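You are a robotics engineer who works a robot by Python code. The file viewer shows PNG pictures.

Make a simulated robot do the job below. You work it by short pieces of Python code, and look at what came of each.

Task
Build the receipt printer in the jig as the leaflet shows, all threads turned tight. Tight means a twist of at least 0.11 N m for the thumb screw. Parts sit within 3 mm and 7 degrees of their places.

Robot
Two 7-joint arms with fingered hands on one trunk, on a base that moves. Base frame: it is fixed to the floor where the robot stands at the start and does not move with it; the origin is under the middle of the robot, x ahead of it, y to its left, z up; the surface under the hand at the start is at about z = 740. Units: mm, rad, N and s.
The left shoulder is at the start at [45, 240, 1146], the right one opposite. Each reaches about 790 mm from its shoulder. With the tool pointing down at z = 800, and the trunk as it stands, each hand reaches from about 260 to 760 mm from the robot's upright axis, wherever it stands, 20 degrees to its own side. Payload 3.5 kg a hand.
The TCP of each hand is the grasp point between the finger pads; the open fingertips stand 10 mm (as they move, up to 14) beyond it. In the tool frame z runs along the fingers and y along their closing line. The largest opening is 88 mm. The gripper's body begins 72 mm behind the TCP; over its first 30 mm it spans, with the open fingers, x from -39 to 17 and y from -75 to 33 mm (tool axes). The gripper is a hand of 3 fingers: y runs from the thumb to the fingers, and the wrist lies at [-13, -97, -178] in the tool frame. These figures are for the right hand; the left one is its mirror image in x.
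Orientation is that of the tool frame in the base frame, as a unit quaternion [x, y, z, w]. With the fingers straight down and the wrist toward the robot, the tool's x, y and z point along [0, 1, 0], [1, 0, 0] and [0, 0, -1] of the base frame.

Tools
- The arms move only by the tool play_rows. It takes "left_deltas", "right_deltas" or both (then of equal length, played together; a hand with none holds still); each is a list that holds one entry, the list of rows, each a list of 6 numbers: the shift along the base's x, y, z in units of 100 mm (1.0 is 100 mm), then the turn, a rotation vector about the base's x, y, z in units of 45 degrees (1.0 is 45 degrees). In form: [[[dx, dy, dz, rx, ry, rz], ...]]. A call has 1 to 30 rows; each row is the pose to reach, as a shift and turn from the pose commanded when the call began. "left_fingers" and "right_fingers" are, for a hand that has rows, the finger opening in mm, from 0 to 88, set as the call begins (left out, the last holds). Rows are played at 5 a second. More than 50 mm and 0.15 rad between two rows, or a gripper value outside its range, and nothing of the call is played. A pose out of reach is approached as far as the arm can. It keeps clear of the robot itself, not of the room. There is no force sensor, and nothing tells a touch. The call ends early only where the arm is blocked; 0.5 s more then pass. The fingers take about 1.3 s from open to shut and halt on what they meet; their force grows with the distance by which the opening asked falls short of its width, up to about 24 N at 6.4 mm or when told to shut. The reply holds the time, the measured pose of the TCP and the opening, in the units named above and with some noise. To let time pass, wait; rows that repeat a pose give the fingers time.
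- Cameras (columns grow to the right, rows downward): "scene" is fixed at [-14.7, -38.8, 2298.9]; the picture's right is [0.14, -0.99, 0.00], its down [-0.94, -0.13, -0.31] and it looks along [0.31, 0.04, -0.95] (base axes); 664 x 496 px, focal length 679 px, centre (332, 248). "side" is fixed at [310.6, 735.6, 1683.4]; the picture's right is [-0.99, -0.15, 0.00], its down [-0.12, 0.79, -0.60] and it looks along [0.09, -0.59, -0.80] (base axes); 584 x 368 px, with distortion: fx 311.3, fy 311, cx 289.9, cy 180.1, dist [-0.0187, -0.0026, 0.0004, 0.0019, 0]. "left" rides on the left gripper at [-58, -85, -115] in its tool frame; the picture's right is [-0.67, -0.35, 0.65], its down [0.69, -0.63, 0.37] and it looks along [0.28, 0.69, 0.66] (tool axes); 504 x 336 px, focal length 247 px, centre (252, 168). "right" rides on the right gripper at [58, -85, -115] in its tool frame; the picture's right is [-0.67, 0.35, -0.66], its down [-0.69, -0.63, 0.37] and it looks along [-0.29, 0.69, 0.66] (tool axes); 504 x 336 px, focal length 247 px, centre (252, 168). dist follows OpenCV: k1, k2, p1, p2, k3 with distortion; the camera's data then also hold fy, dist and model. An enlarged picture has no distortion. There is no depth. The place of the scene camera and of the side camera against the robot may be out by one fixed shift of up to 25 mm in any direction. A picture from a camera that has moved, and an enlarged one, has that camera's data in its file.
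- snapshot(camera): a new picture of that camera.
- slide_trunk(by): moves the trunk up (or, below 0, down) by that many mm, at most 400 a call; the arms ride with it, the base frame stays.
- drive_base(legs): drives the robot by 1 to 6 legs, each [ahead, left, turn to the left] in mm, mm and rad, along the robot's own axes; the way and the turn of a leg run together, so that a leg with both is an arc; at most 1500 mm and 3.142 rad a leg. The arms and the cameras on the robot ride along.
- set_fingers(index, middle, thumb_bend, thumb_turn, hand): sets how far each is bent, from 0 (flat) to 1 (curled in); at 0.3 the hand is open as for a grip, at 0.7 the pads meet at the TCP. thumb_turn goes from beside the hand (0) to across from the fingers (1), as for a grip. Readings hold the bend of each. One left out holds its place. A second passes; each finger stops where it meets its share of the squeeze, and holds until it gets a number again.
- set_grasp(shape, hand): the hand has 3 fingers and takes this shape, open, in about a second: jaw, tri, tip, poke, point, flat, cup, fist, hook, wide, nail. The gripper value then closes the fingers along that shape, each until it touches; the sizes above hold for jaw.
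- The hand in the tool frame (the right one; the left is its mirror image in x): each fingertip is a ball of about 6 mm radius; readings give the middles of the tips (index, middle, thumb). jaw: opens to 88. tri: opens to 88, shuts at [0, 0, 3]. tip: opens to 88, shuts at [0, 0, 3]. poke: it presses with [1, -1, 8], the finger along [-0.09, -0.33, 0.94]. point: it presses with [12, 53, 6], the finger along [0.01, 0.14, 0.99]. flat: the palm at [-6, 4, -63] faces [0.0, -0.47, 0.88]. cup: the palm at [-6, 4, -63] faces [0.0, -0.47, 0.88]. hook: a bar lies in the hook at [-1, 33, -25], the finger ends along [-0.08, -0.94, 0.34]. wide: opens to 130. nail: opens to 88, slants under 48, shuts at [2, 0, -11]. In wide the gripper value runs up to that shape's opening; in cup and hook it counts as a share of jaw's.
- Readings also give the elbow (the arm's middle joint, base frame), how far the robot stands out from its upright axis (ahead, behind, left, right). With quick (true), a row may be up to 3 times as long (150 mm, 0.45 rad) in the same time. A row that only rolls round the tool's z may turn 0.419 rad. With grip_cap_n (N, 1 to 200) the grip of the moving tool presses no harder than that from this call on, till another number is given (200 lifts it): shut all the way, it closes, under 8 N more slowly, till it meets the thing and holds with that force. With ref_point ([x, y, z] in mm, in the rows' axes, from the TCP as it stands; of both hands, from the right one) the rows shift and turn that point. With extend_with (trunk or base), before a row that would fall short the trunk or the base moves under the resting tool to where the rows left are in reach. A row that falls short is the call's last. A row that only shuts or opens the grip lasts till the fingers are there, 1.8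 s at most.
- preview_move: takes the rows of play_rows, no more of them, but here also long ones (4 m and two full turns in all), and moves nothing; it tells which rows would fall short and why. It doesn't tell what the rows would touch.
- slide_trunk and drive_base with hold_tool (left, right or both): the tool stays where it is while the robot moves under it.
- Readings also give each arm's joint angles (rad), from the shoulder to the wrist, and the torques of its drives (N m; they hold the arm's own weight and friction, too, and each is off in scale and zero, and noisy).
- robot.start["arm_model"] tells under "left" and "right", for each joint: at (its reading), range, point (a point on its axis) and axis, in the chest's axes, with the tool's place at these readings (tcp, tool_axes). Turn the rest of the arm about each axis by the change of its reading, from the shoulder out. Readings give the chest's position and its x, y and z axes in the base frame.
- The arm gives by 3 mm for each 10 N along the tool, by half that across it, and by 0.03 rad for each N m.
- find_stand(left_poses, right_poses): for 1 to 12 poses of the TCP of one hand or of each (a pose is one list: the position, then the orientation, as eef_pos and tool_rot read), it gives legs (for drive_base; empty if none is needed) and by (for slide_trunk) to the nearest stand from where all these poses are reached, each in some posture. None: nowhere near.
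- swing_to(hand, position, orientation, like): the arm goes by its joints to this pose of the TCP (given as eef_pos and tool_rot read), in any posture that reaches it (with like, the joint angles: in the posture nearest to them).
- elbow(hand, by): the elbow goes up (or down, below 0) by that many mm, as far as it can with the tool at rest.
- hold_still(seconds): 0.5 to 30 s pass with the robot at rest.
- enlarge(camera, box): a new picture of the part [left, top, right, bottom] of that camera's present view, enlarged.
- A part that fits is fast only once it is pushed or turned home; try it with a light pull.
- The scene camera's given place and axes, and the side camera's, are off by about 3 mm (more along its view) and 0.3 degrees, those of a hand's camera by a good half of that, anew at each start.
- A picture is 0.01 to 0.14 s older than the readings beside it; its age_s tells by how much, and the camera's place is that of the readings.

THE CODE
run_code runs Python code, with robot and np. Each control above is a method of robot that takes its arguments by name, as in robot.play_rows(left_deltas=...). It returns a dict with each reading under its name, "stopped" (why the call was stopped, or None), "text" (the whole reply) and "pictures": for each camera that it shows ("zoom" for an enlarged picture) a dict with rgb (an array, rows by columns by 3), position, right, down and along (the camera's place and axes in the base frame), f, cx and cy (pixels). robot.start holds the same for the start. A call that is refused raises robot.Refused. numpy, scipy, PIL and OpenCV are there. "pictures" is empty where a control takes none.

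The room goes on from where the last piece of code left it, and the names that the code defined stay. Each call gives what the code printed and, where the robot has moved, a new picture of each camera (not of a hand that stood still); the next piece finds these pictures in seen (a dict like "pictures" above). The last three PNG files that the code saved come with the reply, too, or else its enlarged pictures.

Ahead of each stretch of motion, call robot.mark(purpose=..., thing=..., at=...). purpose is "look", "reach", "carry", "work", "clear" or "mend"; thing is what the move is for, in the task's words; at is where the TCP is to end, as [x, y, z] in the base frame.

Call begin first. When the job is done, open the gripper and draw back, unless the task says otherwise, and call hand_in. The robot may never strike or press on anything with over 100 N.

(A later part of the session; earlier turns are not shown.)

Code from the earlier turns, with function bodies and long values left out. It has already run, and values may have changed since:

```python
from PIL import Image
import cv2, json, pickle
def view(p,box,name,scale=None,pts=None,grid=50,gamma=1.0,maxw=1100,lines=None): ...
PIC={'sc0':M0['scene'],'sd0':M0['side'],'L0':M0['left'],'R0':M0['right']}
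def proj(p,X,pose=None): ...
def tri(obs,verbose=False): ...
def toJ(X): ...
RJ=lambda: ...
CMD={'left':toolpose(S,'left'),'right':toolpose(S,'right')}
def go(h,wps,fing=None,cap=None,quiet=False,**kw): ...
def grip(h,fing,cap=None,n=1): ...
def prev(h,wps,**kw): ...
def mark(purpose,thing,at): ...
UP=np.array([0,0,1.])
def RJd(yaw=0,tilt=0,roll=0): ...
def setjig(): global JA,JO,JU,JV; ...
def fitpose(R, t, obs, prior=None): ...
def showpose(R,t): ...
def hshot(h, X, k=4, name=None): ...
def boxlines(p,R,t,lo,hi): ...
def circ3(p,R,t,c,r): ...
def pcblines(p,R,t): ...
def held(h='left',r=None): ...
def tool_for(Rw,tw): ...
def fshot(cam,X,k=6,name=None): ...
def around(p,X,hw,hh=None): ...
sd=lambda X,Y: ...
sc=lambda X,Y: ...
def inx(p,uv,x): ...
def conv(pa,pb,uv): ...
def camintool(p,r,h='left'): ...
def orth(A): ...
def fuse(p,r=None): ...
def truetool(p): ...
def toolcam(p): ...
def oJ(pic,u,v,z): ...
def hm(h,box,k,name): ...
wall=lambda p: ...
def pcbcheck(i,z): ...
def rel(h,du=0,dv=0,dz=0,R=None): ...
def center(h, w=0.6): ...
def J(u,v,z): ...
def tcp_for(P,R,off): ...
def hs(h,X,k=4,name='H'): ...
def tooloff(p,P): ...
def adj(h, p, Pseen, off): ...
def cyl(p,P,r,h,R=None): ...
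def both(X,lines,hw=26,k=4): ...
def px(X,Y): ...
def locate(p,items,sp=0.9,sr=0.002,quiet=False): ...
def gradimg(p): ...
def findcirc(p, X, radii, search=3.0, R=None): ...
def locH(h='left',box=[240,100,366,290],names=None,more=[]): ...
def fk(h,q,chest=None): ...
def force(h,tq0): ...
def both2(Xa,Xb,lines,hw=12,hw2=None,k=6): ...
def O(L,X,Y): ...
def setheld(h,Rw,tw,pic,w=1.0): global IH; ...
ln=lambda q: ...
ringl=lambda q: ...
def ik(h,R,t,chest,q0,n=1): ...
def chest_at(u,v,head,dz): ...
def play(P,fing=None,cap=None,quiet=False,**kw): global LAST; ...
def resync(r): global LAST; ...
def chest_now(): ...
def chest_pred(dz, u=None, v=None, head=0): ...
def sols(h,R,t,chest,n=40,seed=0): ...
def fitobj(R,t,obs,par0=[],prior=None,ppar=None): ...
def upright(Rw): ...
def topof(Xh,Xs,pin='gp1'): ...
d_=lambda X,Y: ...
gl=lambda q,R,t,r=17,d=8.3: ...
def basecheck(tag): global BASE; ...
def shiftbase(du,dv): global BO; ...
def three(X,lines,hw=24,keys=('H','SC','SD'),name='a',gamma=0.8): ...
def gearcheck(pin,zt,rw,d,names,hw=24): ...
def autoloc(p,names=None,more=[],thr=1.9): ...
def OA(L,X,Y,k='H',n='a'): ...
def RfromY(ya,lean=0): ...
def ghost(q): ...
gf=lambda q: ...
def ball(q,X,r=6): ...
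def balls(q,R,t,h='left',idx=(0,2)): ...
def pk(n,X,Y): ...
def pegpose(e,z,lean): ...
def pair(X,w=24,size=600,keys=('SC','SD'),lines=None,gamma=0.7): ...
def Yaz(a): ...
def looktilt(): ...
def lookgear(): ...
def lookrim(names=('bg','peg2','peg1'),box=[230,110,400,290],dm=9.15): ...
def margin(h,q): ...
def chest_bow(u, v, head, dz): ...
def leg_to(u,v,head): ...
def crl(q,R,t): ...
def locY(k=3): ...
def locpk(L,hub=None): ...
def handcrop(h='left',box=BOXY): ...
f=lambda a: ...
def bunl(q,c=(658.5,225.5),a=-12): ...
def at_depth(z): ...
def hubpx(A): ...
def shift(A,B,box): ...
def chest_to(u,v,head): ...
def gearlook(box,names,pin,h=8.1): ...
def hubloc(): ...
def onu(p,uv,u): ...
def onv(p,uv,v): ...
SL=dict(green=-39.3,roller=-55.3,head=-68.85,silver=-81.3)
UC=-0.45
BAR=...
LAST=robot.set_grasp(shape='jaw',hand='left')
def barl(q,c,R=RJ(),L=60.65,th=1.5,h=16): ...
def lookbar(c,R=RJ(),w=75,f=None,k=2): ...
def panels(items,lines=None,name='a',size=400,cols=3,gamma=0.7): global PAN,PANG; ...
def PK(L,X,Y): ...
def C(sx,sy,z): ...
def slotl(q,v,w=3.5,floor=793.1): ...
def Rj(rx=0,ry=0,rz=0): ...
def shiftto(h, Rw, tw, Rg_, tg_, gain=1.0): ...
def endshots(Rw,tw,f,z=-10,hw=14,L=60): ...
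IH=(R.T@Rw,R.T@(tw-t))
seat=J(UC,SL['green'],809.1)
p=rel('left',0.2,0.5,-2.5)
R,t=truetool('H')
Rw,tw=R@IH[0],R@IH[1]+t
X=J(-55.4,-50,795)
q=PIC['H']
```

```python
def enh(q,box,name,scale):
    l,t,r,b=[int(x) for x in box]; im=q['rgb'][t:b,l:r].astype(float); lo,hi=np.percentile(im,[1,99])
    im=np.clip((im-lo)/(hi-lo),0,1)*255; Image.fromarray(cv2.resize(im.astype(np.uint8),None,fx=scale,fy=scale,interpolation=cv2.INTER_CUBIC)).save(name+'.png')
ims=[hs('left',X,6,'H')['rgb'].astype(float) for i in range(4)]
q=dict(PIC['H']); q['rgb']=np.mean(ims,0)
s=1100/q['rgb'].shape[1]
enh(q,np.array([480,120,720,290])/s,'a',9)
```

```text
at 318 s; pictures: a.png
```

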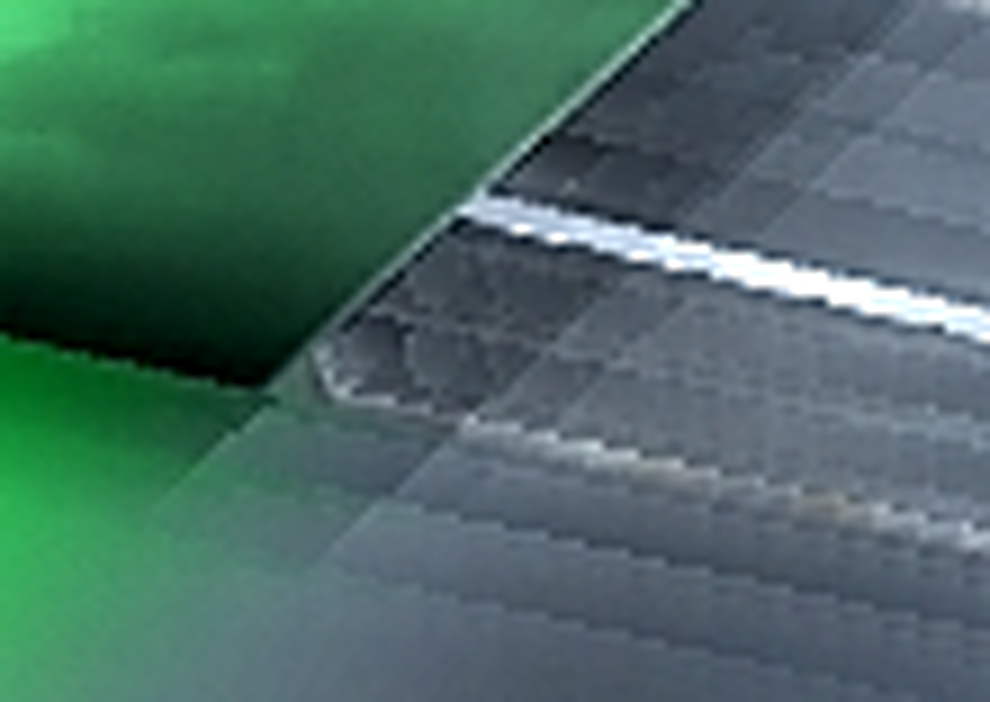

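```python
hs('left',CMD['left'][1]+UP*15+JV*8,3,'H'); R,t=truetool('H')
fshot('side',t+UP*15,6,name='SD'); fshot('scene',t+UP*15,6,name='SC')
def gridl(q,x,R=R,t=t,ys=range(-40,51,10),zs=range(-40,11,10)):
    out=[]
    for y in ys: out.append((proj(q,np.array([[x,y,zs[0]],[x,y,zs[-1]]])@R.T+t),(255,255,0) if y==0 else (255,0,255)))
    for z in zs: out.append((proj(q,np.array([[x,ys[0],z],[x,ys[-1],z]])@R.T+t),(255,255,0) if z==0 else (255,0,255)))
    return out
panels([('H',t+UP*15+JV*8,42),('SD',t+UP*15+JV*8,50)],size=600,cols=2,lines=lambda q: gridl(q,-12 if q['cam']=='left' else 16)+balls(q,R,t,idx=(0,1,2)))
```

```text
at 318 s; pictures: a.png
```

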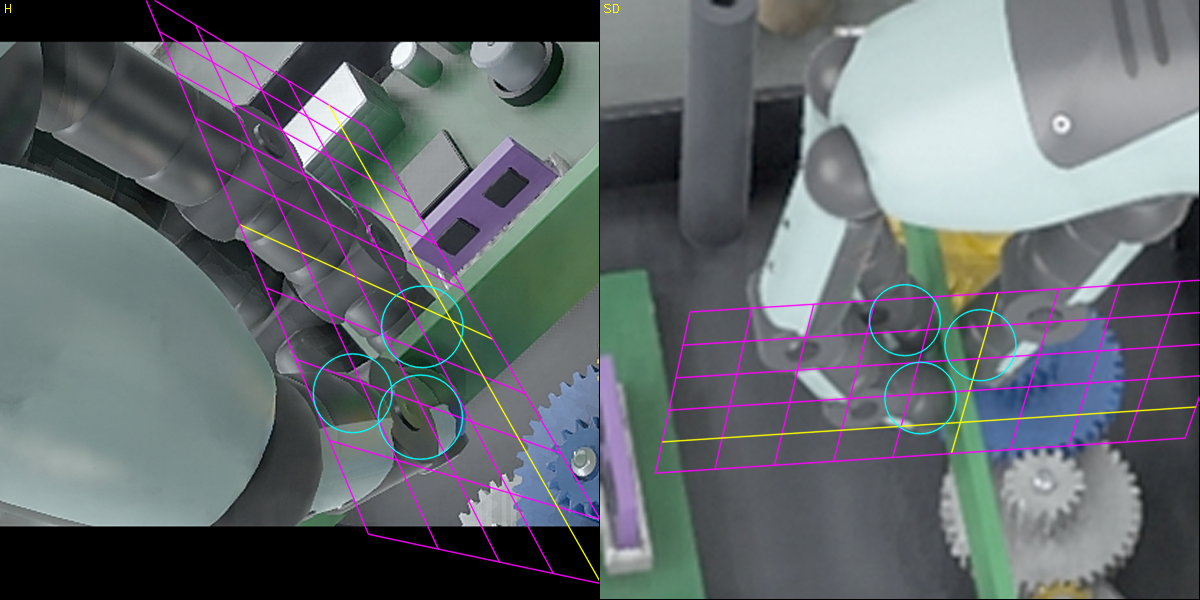

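```python
c=toJ(CMD['left'][1])
mark('clear','green bar',J(c[0],c[1],835))
grip('left',9,n=1)
Rg=RJd(0,-10)
tg=J(-174.3,98.6,777)
wps=[(J(c[0],c[1],846),CMD['left'][0],14),(J(-110,60,850),RJd(0,-6),30),(J(-174.3,98.6,815),Rg,25),(tg,Rg)]
r=prev('left',wps,slow0=8,slow=10,vslow=8)
if 'every row' in r['text']:
    mark('reach','silver plate',tg)
    go('left',wps,slow0=8,slow=10,vslow=8)
    print(LAST['left_fingertips'])
    lookbar(BAR['silver'],w=45); print(toJ(truetool('H')[1]))
    fshot('scene',seat,6,name='a1'); fshot('side',seat,6,name='a2')
    s2=J(-0.8,-39.5,810.5)
    panels([(k,s2+JU*e-UP*5,12) for e in(-59,59) for k in('a1','a2')],lines=lambda q: barl(q,s2),name='b',size=300,cols=4)
```

```text
left t=319.8 J [ -1.48 -37.15 804.3 ] off [-1.54  0.57 -1.24] rot off [ 0.1  -0.11 -0.08] open 8.9 
12 rows: every row is in reach
left fingertips at the last pose, as now bent (base frame): [[427.0, 414.0, 775.0], [423.0, 427.0, 775.0], [407.0, 414.0, 773.0]]
left t=322.7 J [-178.35   97.93  775.8 ] off [-4.05 -0.67 -1.2 ] rot off [ 0.16 -0.01  0.04] open 10.1 
[[-4.8, 10.1, 3.1], [9.4, 9.6, 2.9], [-0.2, -11.3, 2.0]]
[-178.18   98.18  775.71]
at 323 s; pictures: scene, left, side, a.png, bc.png, b.png
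```

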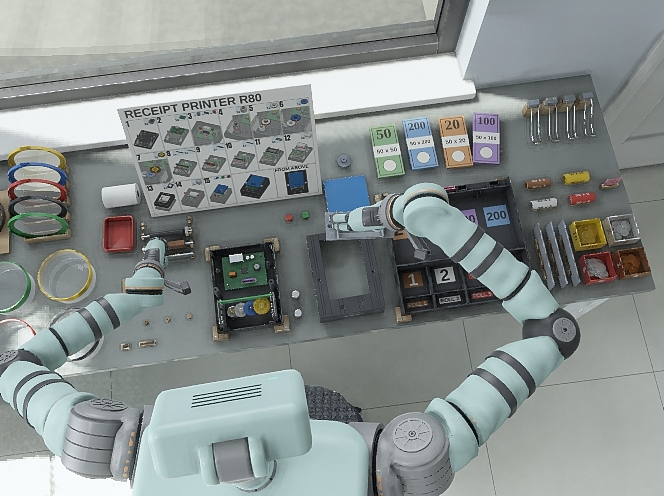

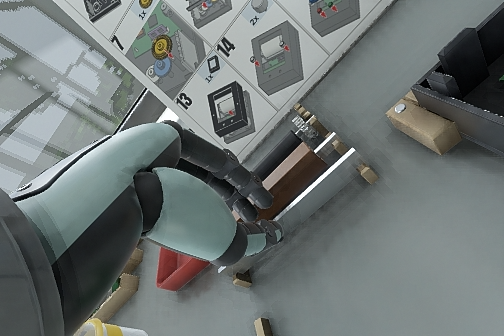

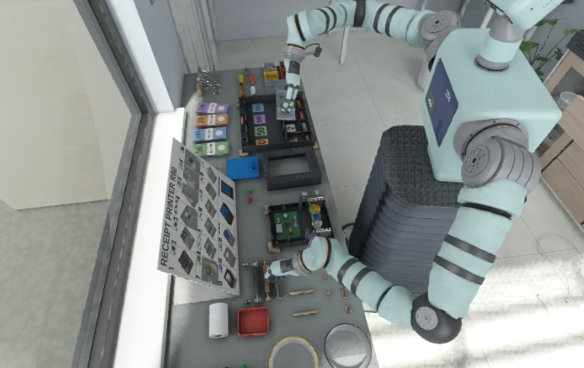

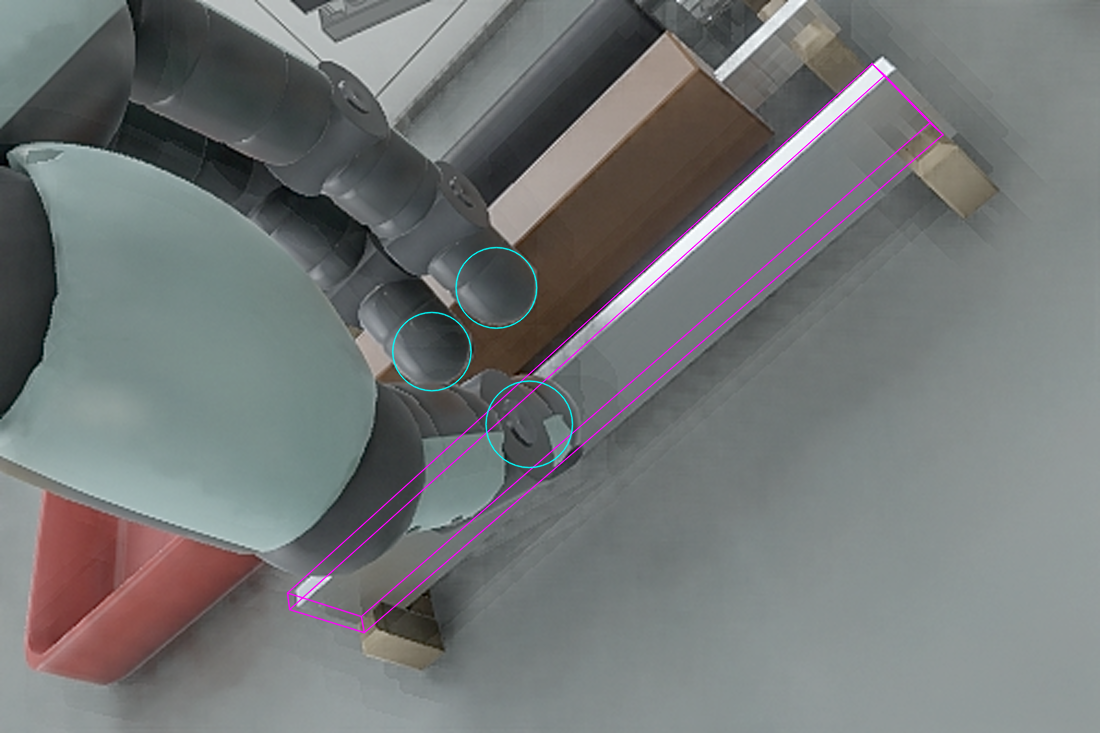

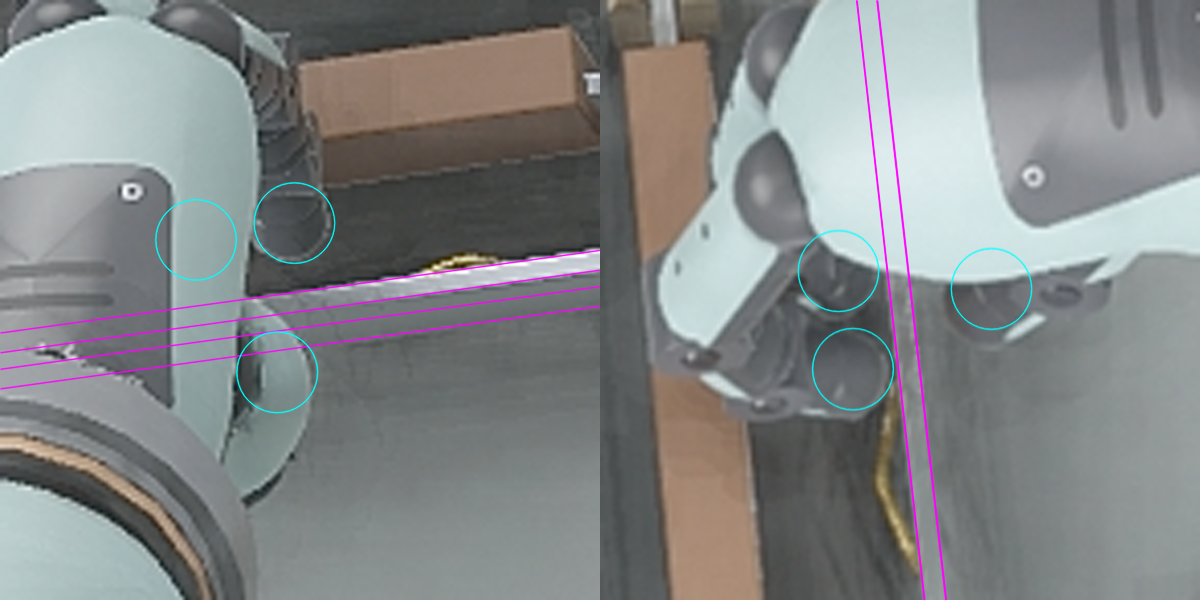

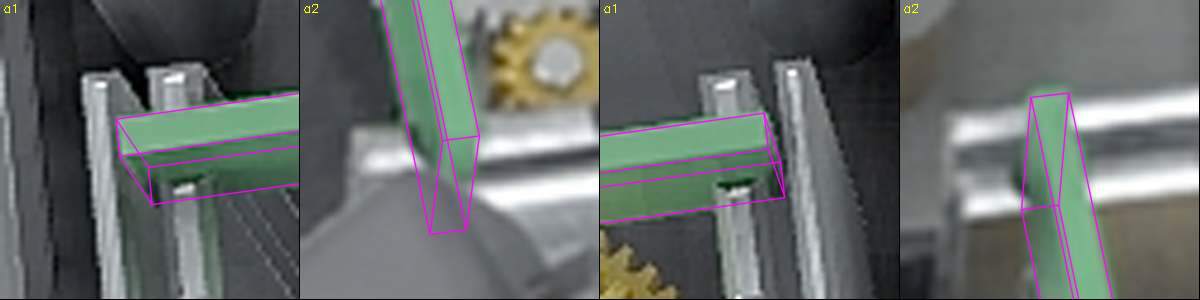

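```python
p1=rel('left',2.4,1.2,-3); p2=rel('left',2.6,1.2,-13.0)
mark('reach','silver plate',p2[0])
go('left',[p1+(2,),p2],slow=20,vslow=5)
hs('left',BAR['silver'],2,'H'); c=toJ(truetool('H')[1]); print(c)
if abs(c[1]-99.8)<1.6 and c[2]<764.5:
    grip('left',0,cap=5,n=2); print(LAST['left_fingertips'])
lookbar(BAR['silver'],w=70); print(toJ(truetool('H')[1]))
```

```text
left t=323.7 J [-174.22   99.2   763.9 ] off [-2.52 -0.6  -0.1 ] rot off [ 0.16 -0.01  0.04] open 10.1 
[-174.26   99.06  764.09]
left t=325.0 J [-174.19   99.3   763.9 ] off [-2.49 -0.5  -0.1 ] rot off [ 0.16 -0.01  0.04] open 0.1 
[[-5.2, 5.7, 3.0], [8.4, 5.6, 3.5], [0.2, -5.9, 2.3]]
[-174.3    99.13  764.1 ]
at 325 s; pictures: scene, left, side, a.png, bc.png
```

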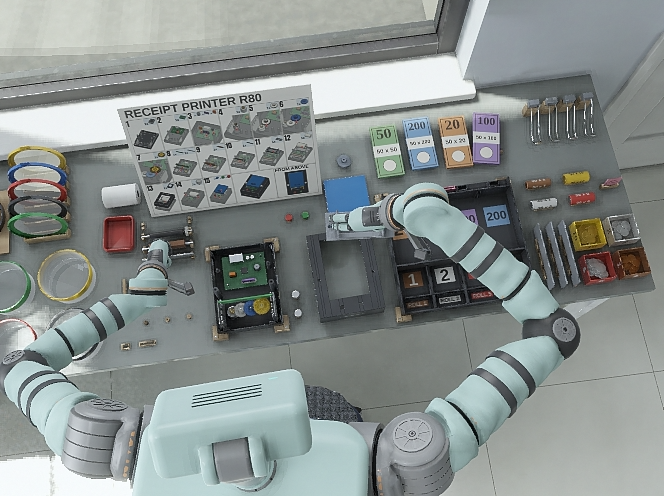

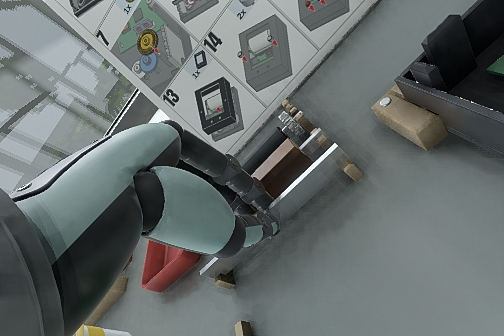

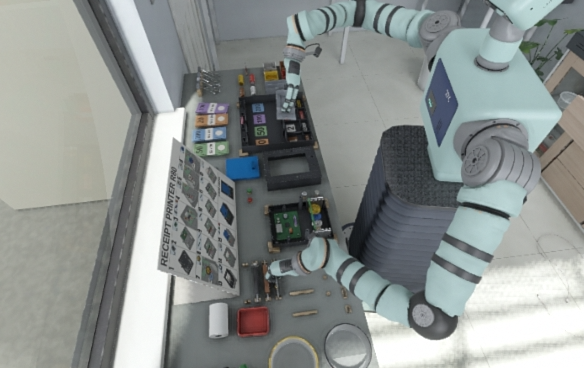

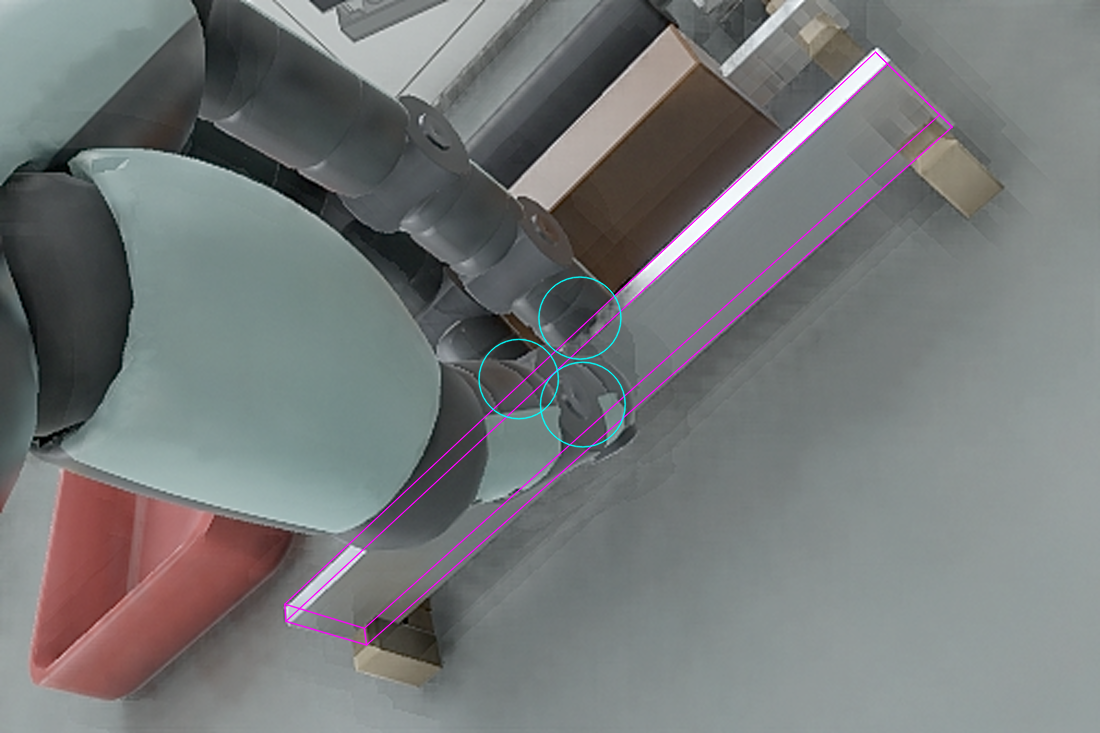

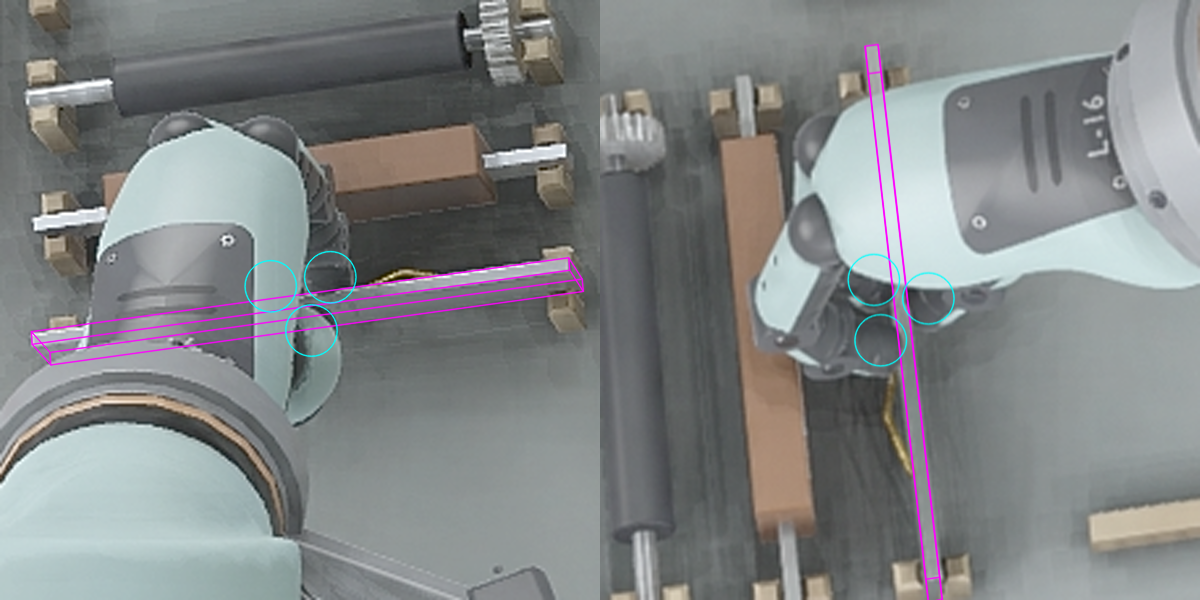

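```python
R,t=truetool('H')
IH=(R.T@Rj(8.5),R.T@(BAR['silver']-t)); print(IH[1])
c=toJ(CMD['left'][1])
Rh=RJd(0,-1.5)
tg=J(UC+2.2,SL['silver']+1.0,827)
wps=[(J(c[0],c[1],792),Rg,10),(J(c[0]+25,c[1]-40,851),RJd(0,-7),30),(J(UC+2.2,SL['silver']+1.0,853),Rh,18),(tg,Rh)]
r=prev('left',wps,slow0=12,slow=10,vslow=8)
if 'every row' in r['text']:
    mark('carry','silver plate',tg)
    go('left',wps,slow0=12,slow=10,vslow=8)
    print(LAST['left_fingertips'],LAST['left_joint angles'])
    hs('left',tg,2,'H'); R,t=truetool('H'); Rw,tw=R@IH[0],R@IH[1]+t; showpose(Rw,tw)
    endshots(Rw,tw,None,hw=16)
```

```text
[1.2  0.87 0.06]
13 rows: every row is in reach
left fingertips at the last pose, as now bent (base frame): [[302.0, 193.0, 823.0], [298.0, 206.0, 823.0], [289.0, 194.0, 824.0]]
left t=328.1 J [ -1.07 -79.85 826.9 ] off [-2.82  0.45 -0.1 ] rot off [ 0.29 -0.1   0.07] open 0.0 
[[-5.2, 5.7, 3.0], [9.1, 5.0, 3.0], [0.2, -5.9, 2.3]] [0.328, 0.524, -1.044, 2.161, 0.517, -2.082, 2.084]
J [ -2.41 -79.02 826.74] rot [ 0.21 -0.09  0.05]
at 328 s; pictures: scene, left, side, a.png
```

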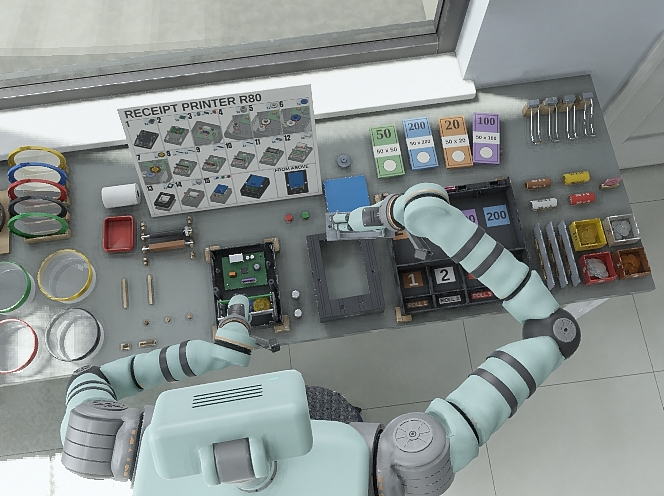

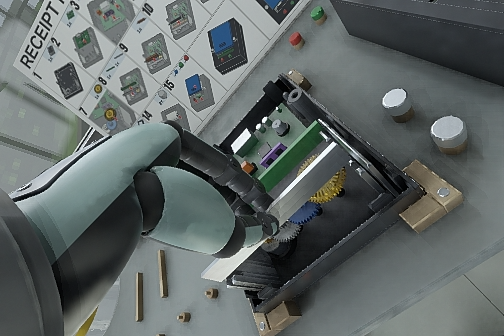

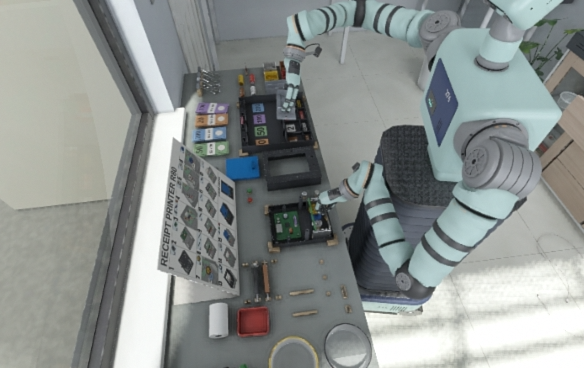

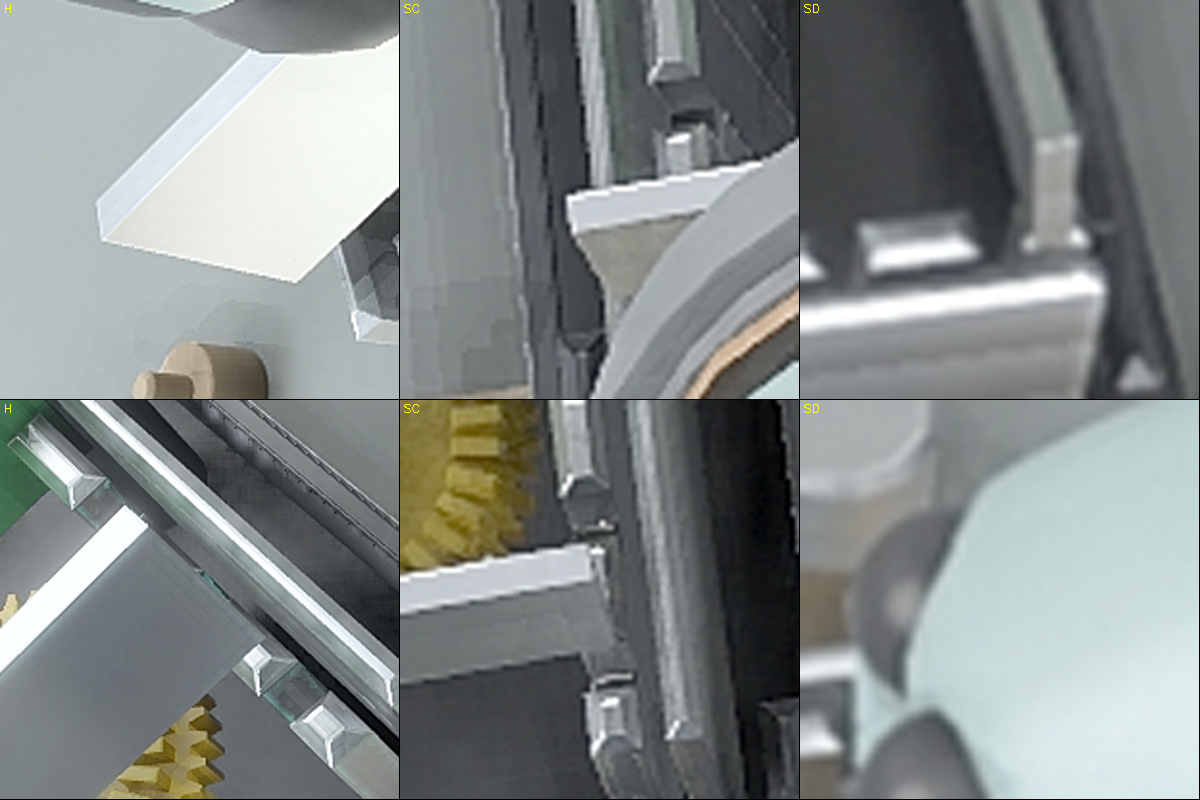

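```python
oH=[PK(C(-1,1,0),97,202),PK(C(-1,-1,0),102,240),PK(C(-1,-1,-16),295,282),PK(C(1,1,0),125,506),PK(C(1,-1,0),148,527),PK(C(1,-1,-16),266,640)]
oS=[PK(C(-1,1,0),567,198),PK(C(-1,-1,0),572,233),PK(C(1,1,0),589,545),PK(C(1,-1,0),593,579),PK(C(1,-1,-16),614,646),
PK(C(-1,1,0),1034,140),PK(C(-1,-1,0),1076,136),PK(C(-1,1,-16),1033,248),PK(C(-1,-1,-16),1073,245)]
def fit2(Rw,tw,oH,oS,par=[60.6],ppar=[.3]):
    PIC['H'].pop('perr',None)
    for i in range(2):
        Ra,ta=fitobj(Rw,tw,oH,par,ppar=ppar); 
        Rb,tb=fitobj(Ra,ta,oS,par,prior=[5,5,5,.02,.008,.008],ppar=ppar)
        e=PIC['H'].get('perr',np.zeros(6)).copy(); e[:3]+=tb-ta; PIC['H']['perr']=e
    return fitobj(Rb,tb,oH+oS,par,ppar=ppar)
Rw,tw=fit2(Rw,tw,oH,oS); print(RJ().T@PIC['H']['perr'][:3])
```

```text
res/sigma [ 1.5 -0.8  0.9 -0.  -2.8  1.1 -0.3  1.1 -0.5  1.2  1.1 -2.5] par [60.14]
J [ -1.61 -81.41 828.82] rot [-7.13 -1.92  0.68]
res/sigma [ 0.2 -0.7 -0.1 -0.2 -0.4  0.3 -0.   0.8  0.4 -0.5  0.6  3.2 -0.7  2.   0.6 -1.9 -0.2 -3.3] par [60.67]
J [ -2.8  -80.62 827.72] rot [-5.72 -1.    1.55]
res/sigma [ 1.5 -0.8  0.9 -0.  -2.8  1.1 -0.3  1.  -0.5  1.2  1.1 -2.5] par [60.13]
J [ -2.79 -80.64 827.75] rot [-7.12 -1.92  0.68]
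res/sigma [ 0.2 -0.7 -0.1 -0.2 -0.4  0.3 -0.   0.8  0.4 -0.5  0.6  3.2 -0.7  2.   0.6 -1.9 -0.2 -3.3] par [60.67]
J [ -2.8  -80.62 827.72] rot [-5.72 -1.    1.55]
res/sigma [ 1.1  1.6  0.8  2.3 -3.6  3.5  1.   0.9  1.   0.6 -0.4 -3.1  2.9 -2.2  2.5 -1.8 -2.  -0.  -1.7  0.4 -0.9  0.3 -2.3  3.1 -3.6  1.9 -1.1 -2.4 -1.9 -3.9] par [60.17]
J [ -2.73 -80.24 827.03] rot [-6.82 -1.18  1.44]
[-1.2   0.81 -1.13]
at 328 s; pictures: none, as the robot has not moved
```

```python
def C3(sx,sy,sz): return lambda p: (sx*p[0],sy*p[2],-sz*p[1])
oH=[PK(C3(-1,1,0),97,202),PK(C3(-1,-1,0),102,240),PK(C3(-1,-1,1),295,282),PK(C3(1,1,0),125,506),PK(C3(1,-1,0),148,527),PK(C3(1,-1,1),266,640)] if False else [(o[0],C3(*s),o[2]) for o,s in zip(oH,[(-1,1,0),(-1,-1,0),(-1,-1,1),(1,1,0),(1,-1,0),(1,-1,1)])]
oS=[(o[0],C3(*s),o[2]) for o,s in zip(oS,[(-1,1,0),(-1,-1,0),(1,1,0),(1,-1,0),(1,-1,1),(-1,1,0),(-1,-1,0),(-1,1,1),(-1,-1,1)])]
Rw,tw=fit2(Rw,tw,oH,oS,[60.6,16.5,1.5],[.2,1.5,.1]); print(RJ().T@PIC['H']['perr'][:3])
eL=tw+Rw@[-60,0,-10]; eR=tw+Rw@[60,0,-10]
panels([(k,e,16) for e in (eL,eR) for k in('H','SC','SD')],lines=lambda q: barl(q,tw,Rw,h=17)+slotl(q,SL['silver']))
```

```text
res/sigma [-0.3 -0.4 -0.2 -0.   0.4  0.5  0.   0.6  0.   0.2  0.  -0.8] par [60.6  17.16  1.49]
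J [ -1.98 -79.92 827.07] rot [-5.48 -0.79  1.65]
res/sigma [ 0.4 -0.9  0.1 -0.3 -0.5 -0.4 -0.   0.1  0.6  0.4  1.3  1.2  0.   0.1  0.3  0.3 -0.5 -1.1] par [60.59 17.89  1.5 ]
J [ -2.73 -80.56 827.9 ] rot [-4.89 -0.52  1.76]
res/sigma [-0.3 -0.5 -0.2 -0.   0.4  0.5  0.   0.6  0.   0.2 -0.  -0.8] par [60.6  17.17  1.49]
J [ -2.73 -80.55 827.88] rot [-5.48 -0.78  1.66]
res/sigma [ 0.4 -0.9  0.1 -0.3 -0.5 -0.4 -0.   0.1  0.6  0.4  1.3  1.2  0.   0.1  0.3  0.3 -0.5 -1.1] par [60.59 17.89  1.5 ]
J [ -2.73 -80.56 827.9 ] rot [-4.89 -0.52  1.76]
res/sigma [-0.7 -0.2 -0.4  0.3  0.9  0.2  0.   0.6  0.2  0.3  0.  -0.5  0.4 -0.9  0.2 -0.4 -0.4 -0.5 -0.  -0.   0.6 -0.3  1.1  1.7 -0.3  0.6  0.3 -0.4 -0.6 -1.8] par [60.61 17.35  1.49]
J [ -2.73 -80.55 827.87] rot [-5.04 -0.69  1.72]
[-0.75 -0.65  0.84]
at 328 s; pictures: a.png
```

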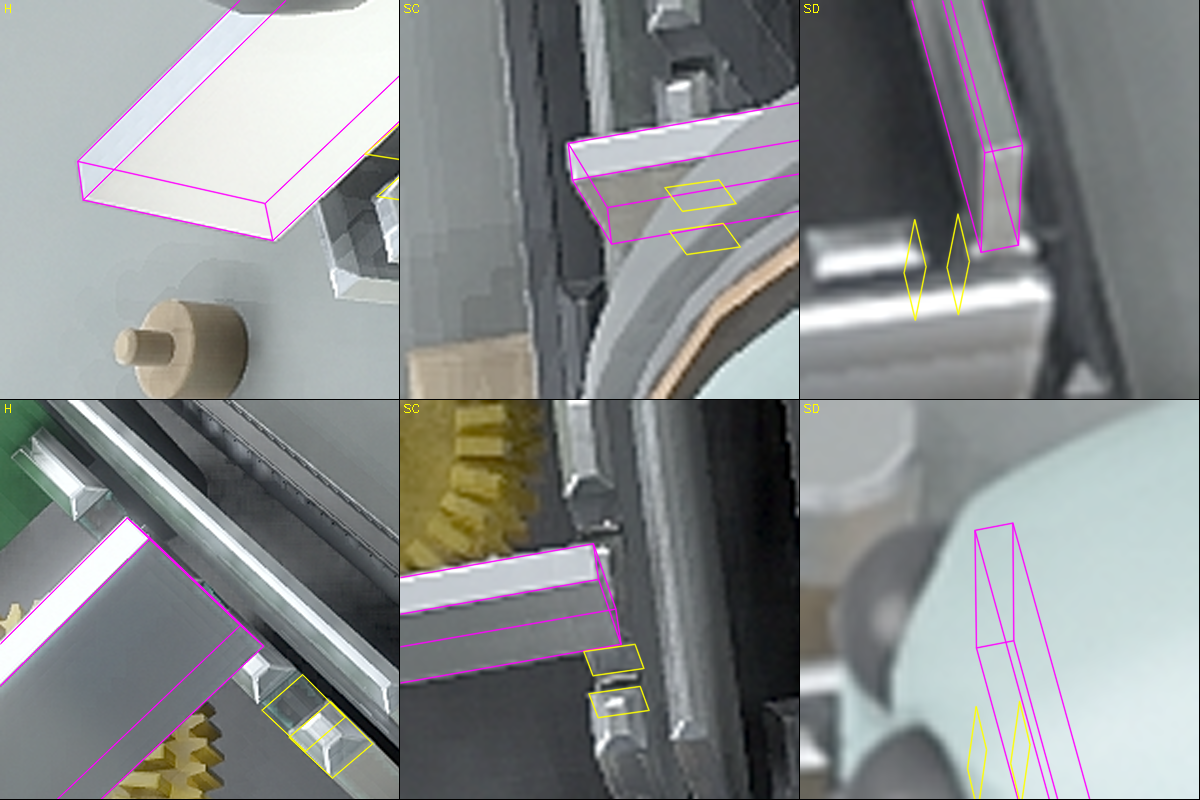

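```python
def barl(q,c,R=RJ(),L=60.6,th=1.5,h=17.2): return boxlines(q,R,c,(-L,-th,-h),(L,th,0))
PIC['H'].pop('perr',None); R,t=truetool('H'); IH=(R.T@Rw,R.T@(tw-t)); print(IH[1])
p=shiftto('left',Rw,tw,RJ(),J(UC,SL['silver'],822.7),gain=0.8)
mark('carry','silver plate',p[0])
go('left',[p],slow=10,vslow=3)
hs('left',tw,2,'H'); R,t=truetool('H'); Rw,tw=R@IH[0],R@IH[1]+t; showpose(Rw,tw)
endshots(Rw,tw,lambda q: barl(q,tw,Rw)+slotl(q,SL['silver']))
```

```text
[ 1.52 -0.61 -1.13]
left t=330.4 J [  3.69 -82.1  821.9 ] off [ 0.12 -1.15  0.11] rot off [0.04 0.08 0.27] open 0.2 
J [  1.43 -81.95 823.04] rot [-0.24  0.19  0.31]
at 330 s; pictures: scene, left, side, a.png
```

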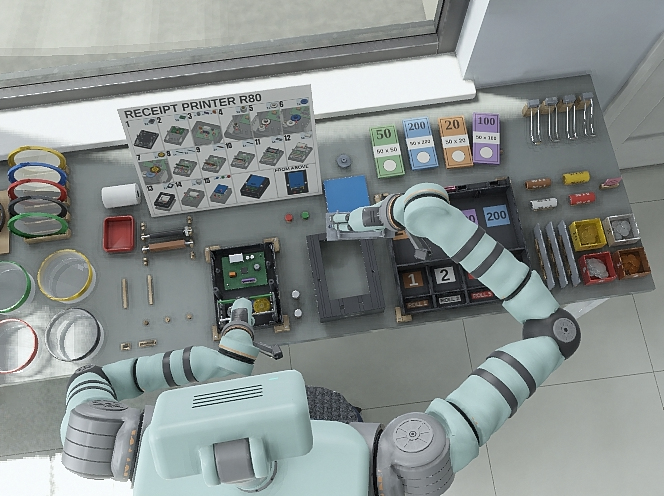

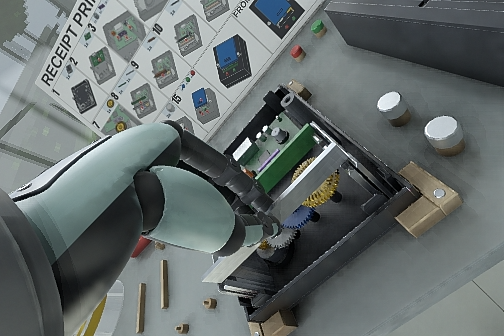

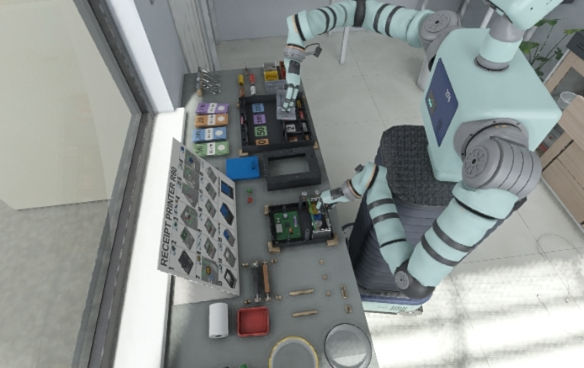

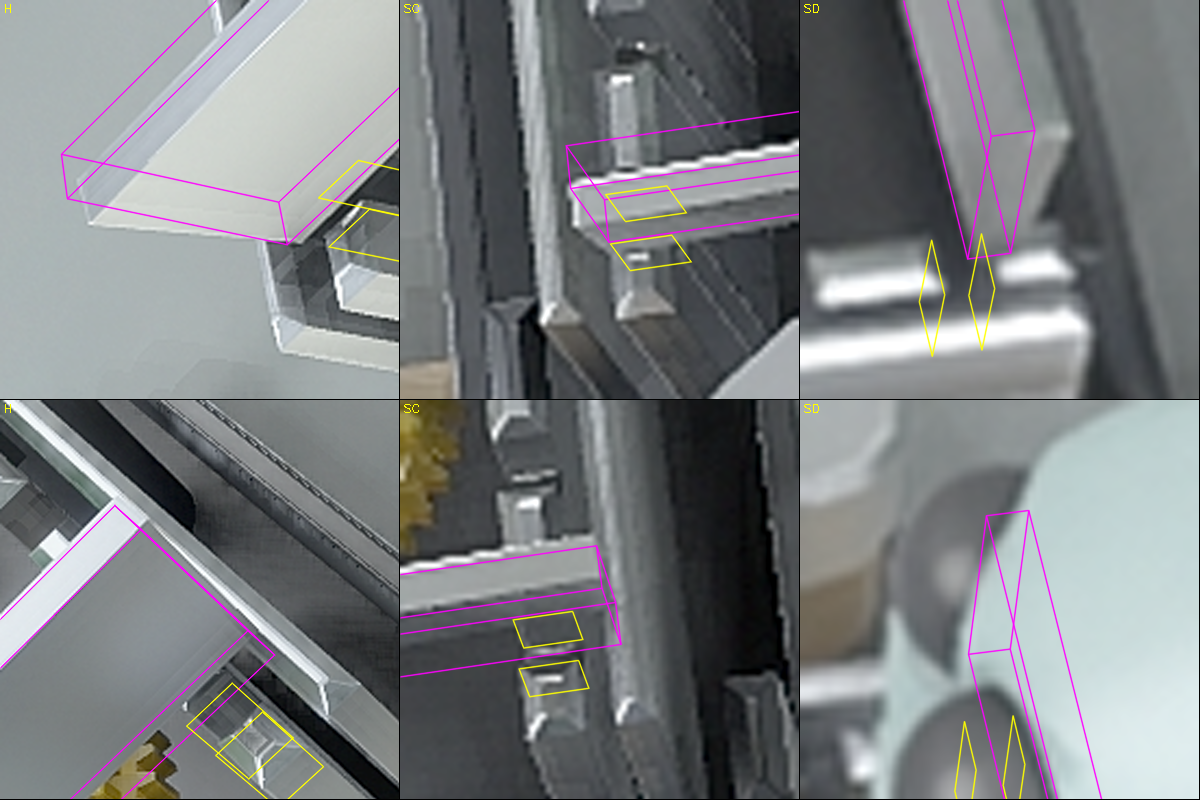

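```python
def C4(sx,sy,sz): return (sx*60.6,sy*1.5,-sz*17.2)
oH=[PK(C4(-1,1,0),84,178),PK(C4(-1,-1,0),87,222),PK(C4(-1,-1,1),316,243),PK(C4(1,1,0),122,490),PK(C4(1,-1,0),148,517),PK(C4(1,-1,1),262,619)]
oS=[PK(C4(-1,1,0),572,187),PK(C4(-1,-1,0),575,226),PK(C4(-1,-1,1),606,244),PK(C4(1,1,0),598,535),PK(C4(1,-1,0),602,579),PK(C4(-1,1,0),1028,128),PK(C4(-1,-1,0),1072,126)]
Rw,tw=fit2(Rw,tw,oH,oS,[],None); print(RJ().T@PIC['H']['perr'][:3]); print(LAST['left_fingertips'],LAST['left_joint angles'])
eL=tw+Rw@[-60,0,-10]; eR=tw+Rw@[60,0,-10]
panels([(k,e,16) for e in (eL,eR) for k in('H','SC','SD')],lines=lambda q: barl(q,tw,Rw)+slotl(q,SL['silver']))
R,t=truetool('H')
for b in LAST['left_fingertips']: print(Rw.T@(R@b+t-tw))
```

```text
res/sigma [-0.3  0.5  3.7  1.1 -3.5 -1.5 -1.9 -0.6  0.5 -1.7  1.3  2.5] par []
J [  2.38 -82.84 822.71] rot [ 6.28 -0.19  1.55]
res/sigma [-0.6 -1.2  0.4 -0.   1.3  0.6 -0.9  0.3 -0.1  0.1  0.4  0.3 -0.1 -0.3] par []
J [  1.5  -83.   823.18] rot [7.46 0.14 1.81]
res/sigma [-0.3  0.5  3.7  1.1 -3.5 -1.5 -1.9 -0.6  0.5 -1.7  1.3  2.5] par []
J [  1.5  -83.   823.18] rot [ 6.28 -0.19  1.55]
res/sigma [-0.6 -1.2  0.4 -0.   1.3  0.6 -0.9  0.3 -0.1  0.1  0.4  0.3 -0.1 -0.3] par []
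J [  1.5  -83.   823.18] rot [7.46 0.14 1.81]
res/sigma [-0.6  1.1  3.7  1.7 -3.9 -1.3 -1.4 -0.7  1.1 -1.8  0.6  2.1 -0.3 -1.7  0.6 -0.5  1.8  1.1 -0.7  0.3  0.1  0.  -0.4  0.7 -0.9  0.1] par []
J [  1.55 -82.91 823.04] rot [6.62 0.04 1.75]
[-0.88 -0.17  0.48]
[[-4.3, 5.2, 3.4], [9.1, 5.0, 3.0], [0.0, -6.8, 3.4]] [0.335, 0.522, -1.122, 2.138, 0.387, -2.054, 2.098]
[ 5.12  6.35 -4.19]
[-8.27  6.9  -3.67]
[ 0.16 -5.39 -4.16]
at 330 s; pictures: a.png
```

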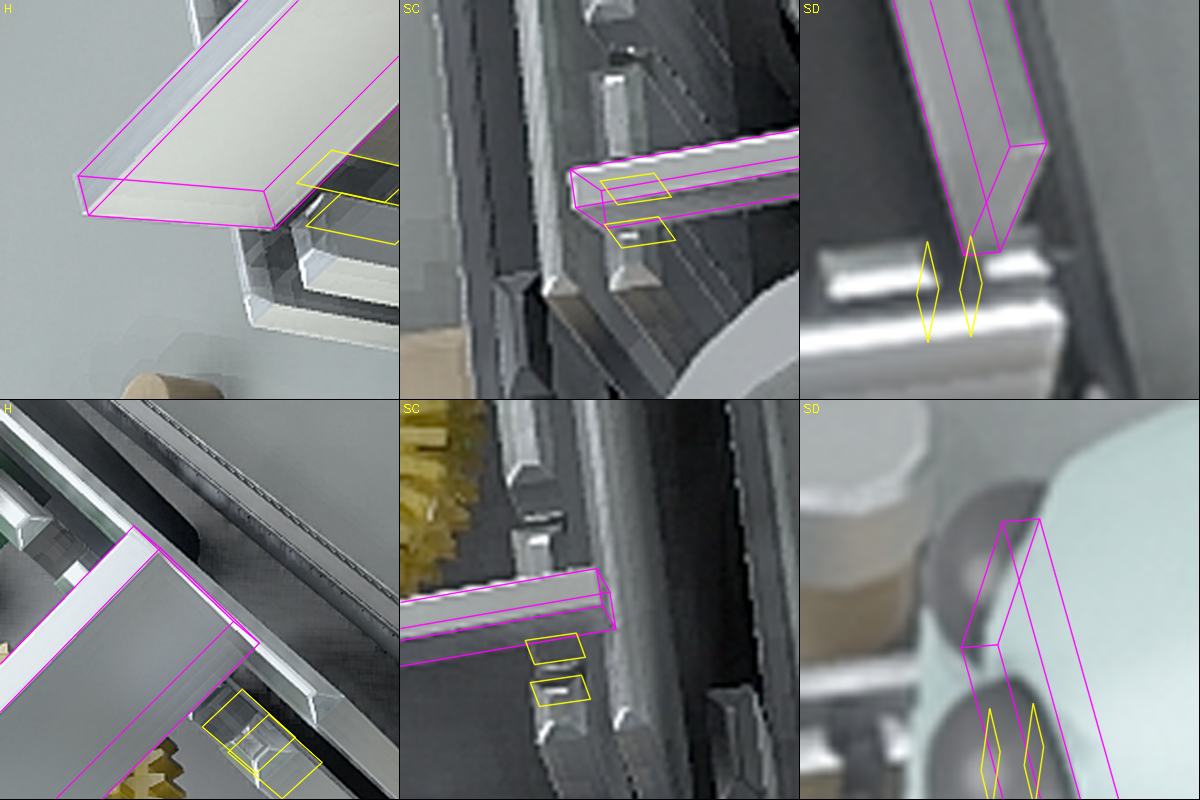

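```python
Rw,tw=Rj(7.0,0.05,1.78),J(1.5,-82.97,823.1)
PIC['H'].pop('perr',None); R,t=truetool('H'); IH=(R.T@Rw,R.T@(tw-t)); print(IH[1])
p=shiftto('left',Rw,tw,Rj(1.5,0,0),J(UC+0.45,SL['silver']-0.6,821.6),gain=0.85)
mark('carry','silver plate',p[0])
go('left',[p],slow=10,vslow=2,wmax=0.05)
hs('left',tw,2,'H'); R,t=truetool('H'); Rw,tw=R@IH[0],R@IH[1]+t; showpose(Rw,tw)
endshots(Rw,tw,lambda q: barl(q,tw,Rw)+slotl(q,SL['silver']))
```

```text
[ 1.43 -1.61 -1.3 ]
left t=339.1 J [  0.38 -79.55 819.3 ] off [-1.98  0.7  -0.81] rot off [ 0.14 -0.14  0.  ] open 0.2 
J [ -1.64 -81.39 820.76] rot [ 1.61 -0.28 -0.25]
at 339 s; pictures: scene, left, side, a.png
```

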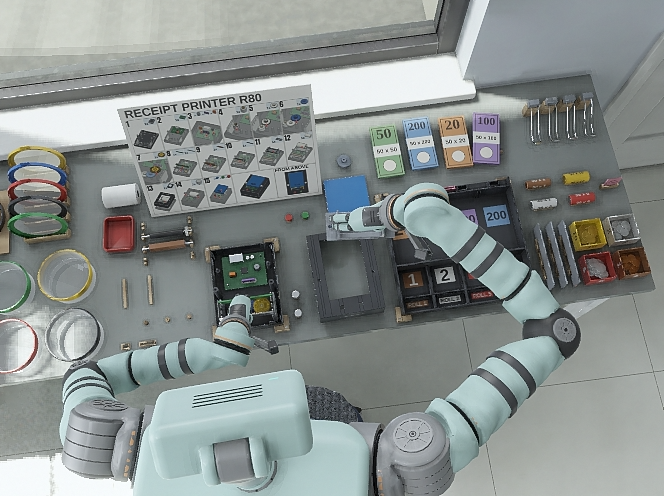

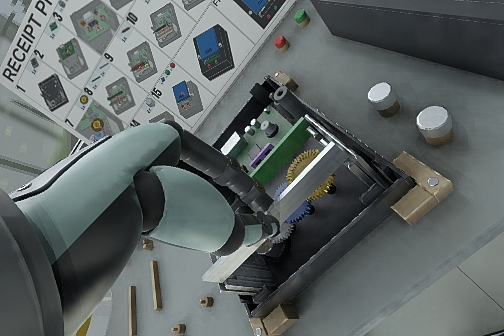

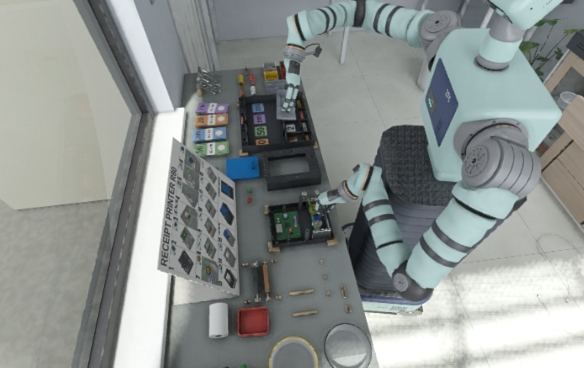

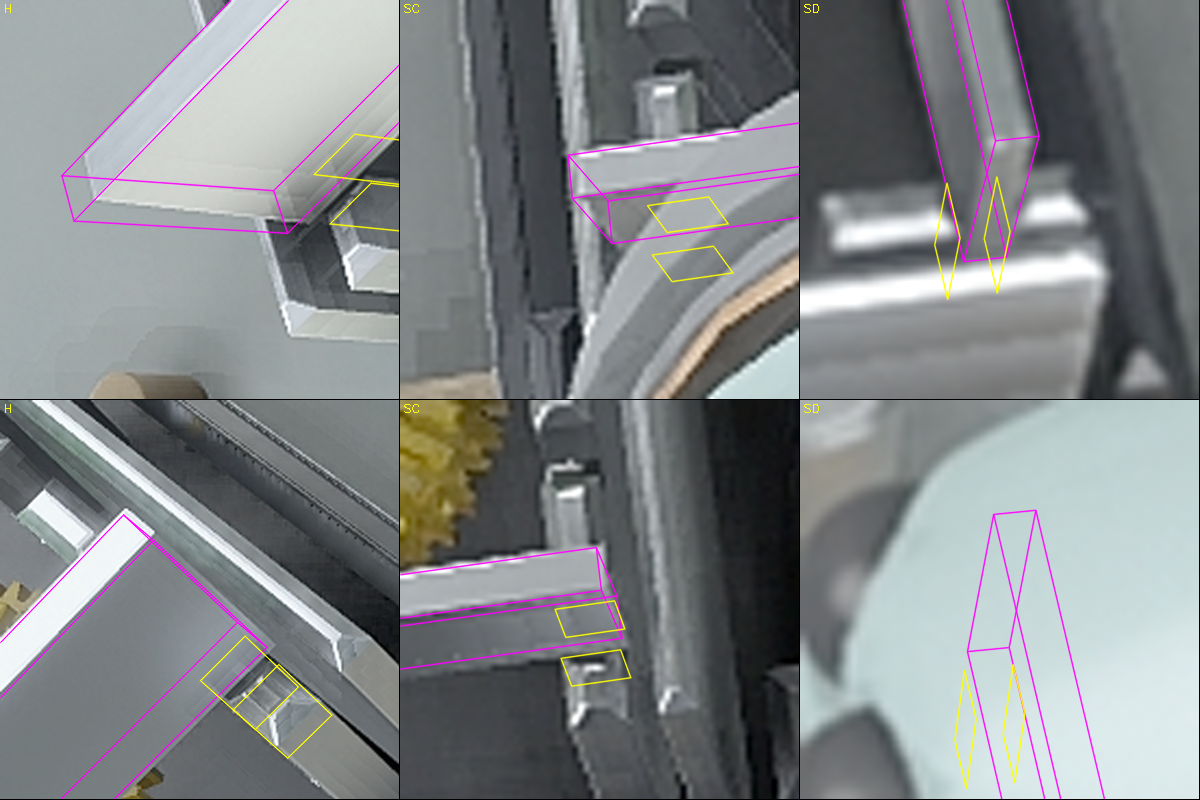

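```python
p1=rel('left',0.3,0,-1); p2=rel('left',0.3,0.0,-11.8)
mark('carry','silver plate',p2[0])
go('left',[p1+(0.5,),p2],slow=20,vslow=3)
seat=J(UC,SL['silver'],810.5)
endshots(RJ(),seat,lambda q: barl(q,seat,RJ()),z=-6)
R,t=truetool('H'); Rw,tw=R@IH[0],R@IH[1]+t; showpose(Rw,tw)
```

```text
left t=340.1 J [  0.74 -79.03 809.9 ] off [-1.91  1.22  1.59] rot off [ 0.3  -0.17  0.  ] open 0.2 
J [ -0.76 -80.94 810.88] rot [ 1.76 -0.3  -0.22]
at 340 s; pictures: scene, left, side, a.png
```

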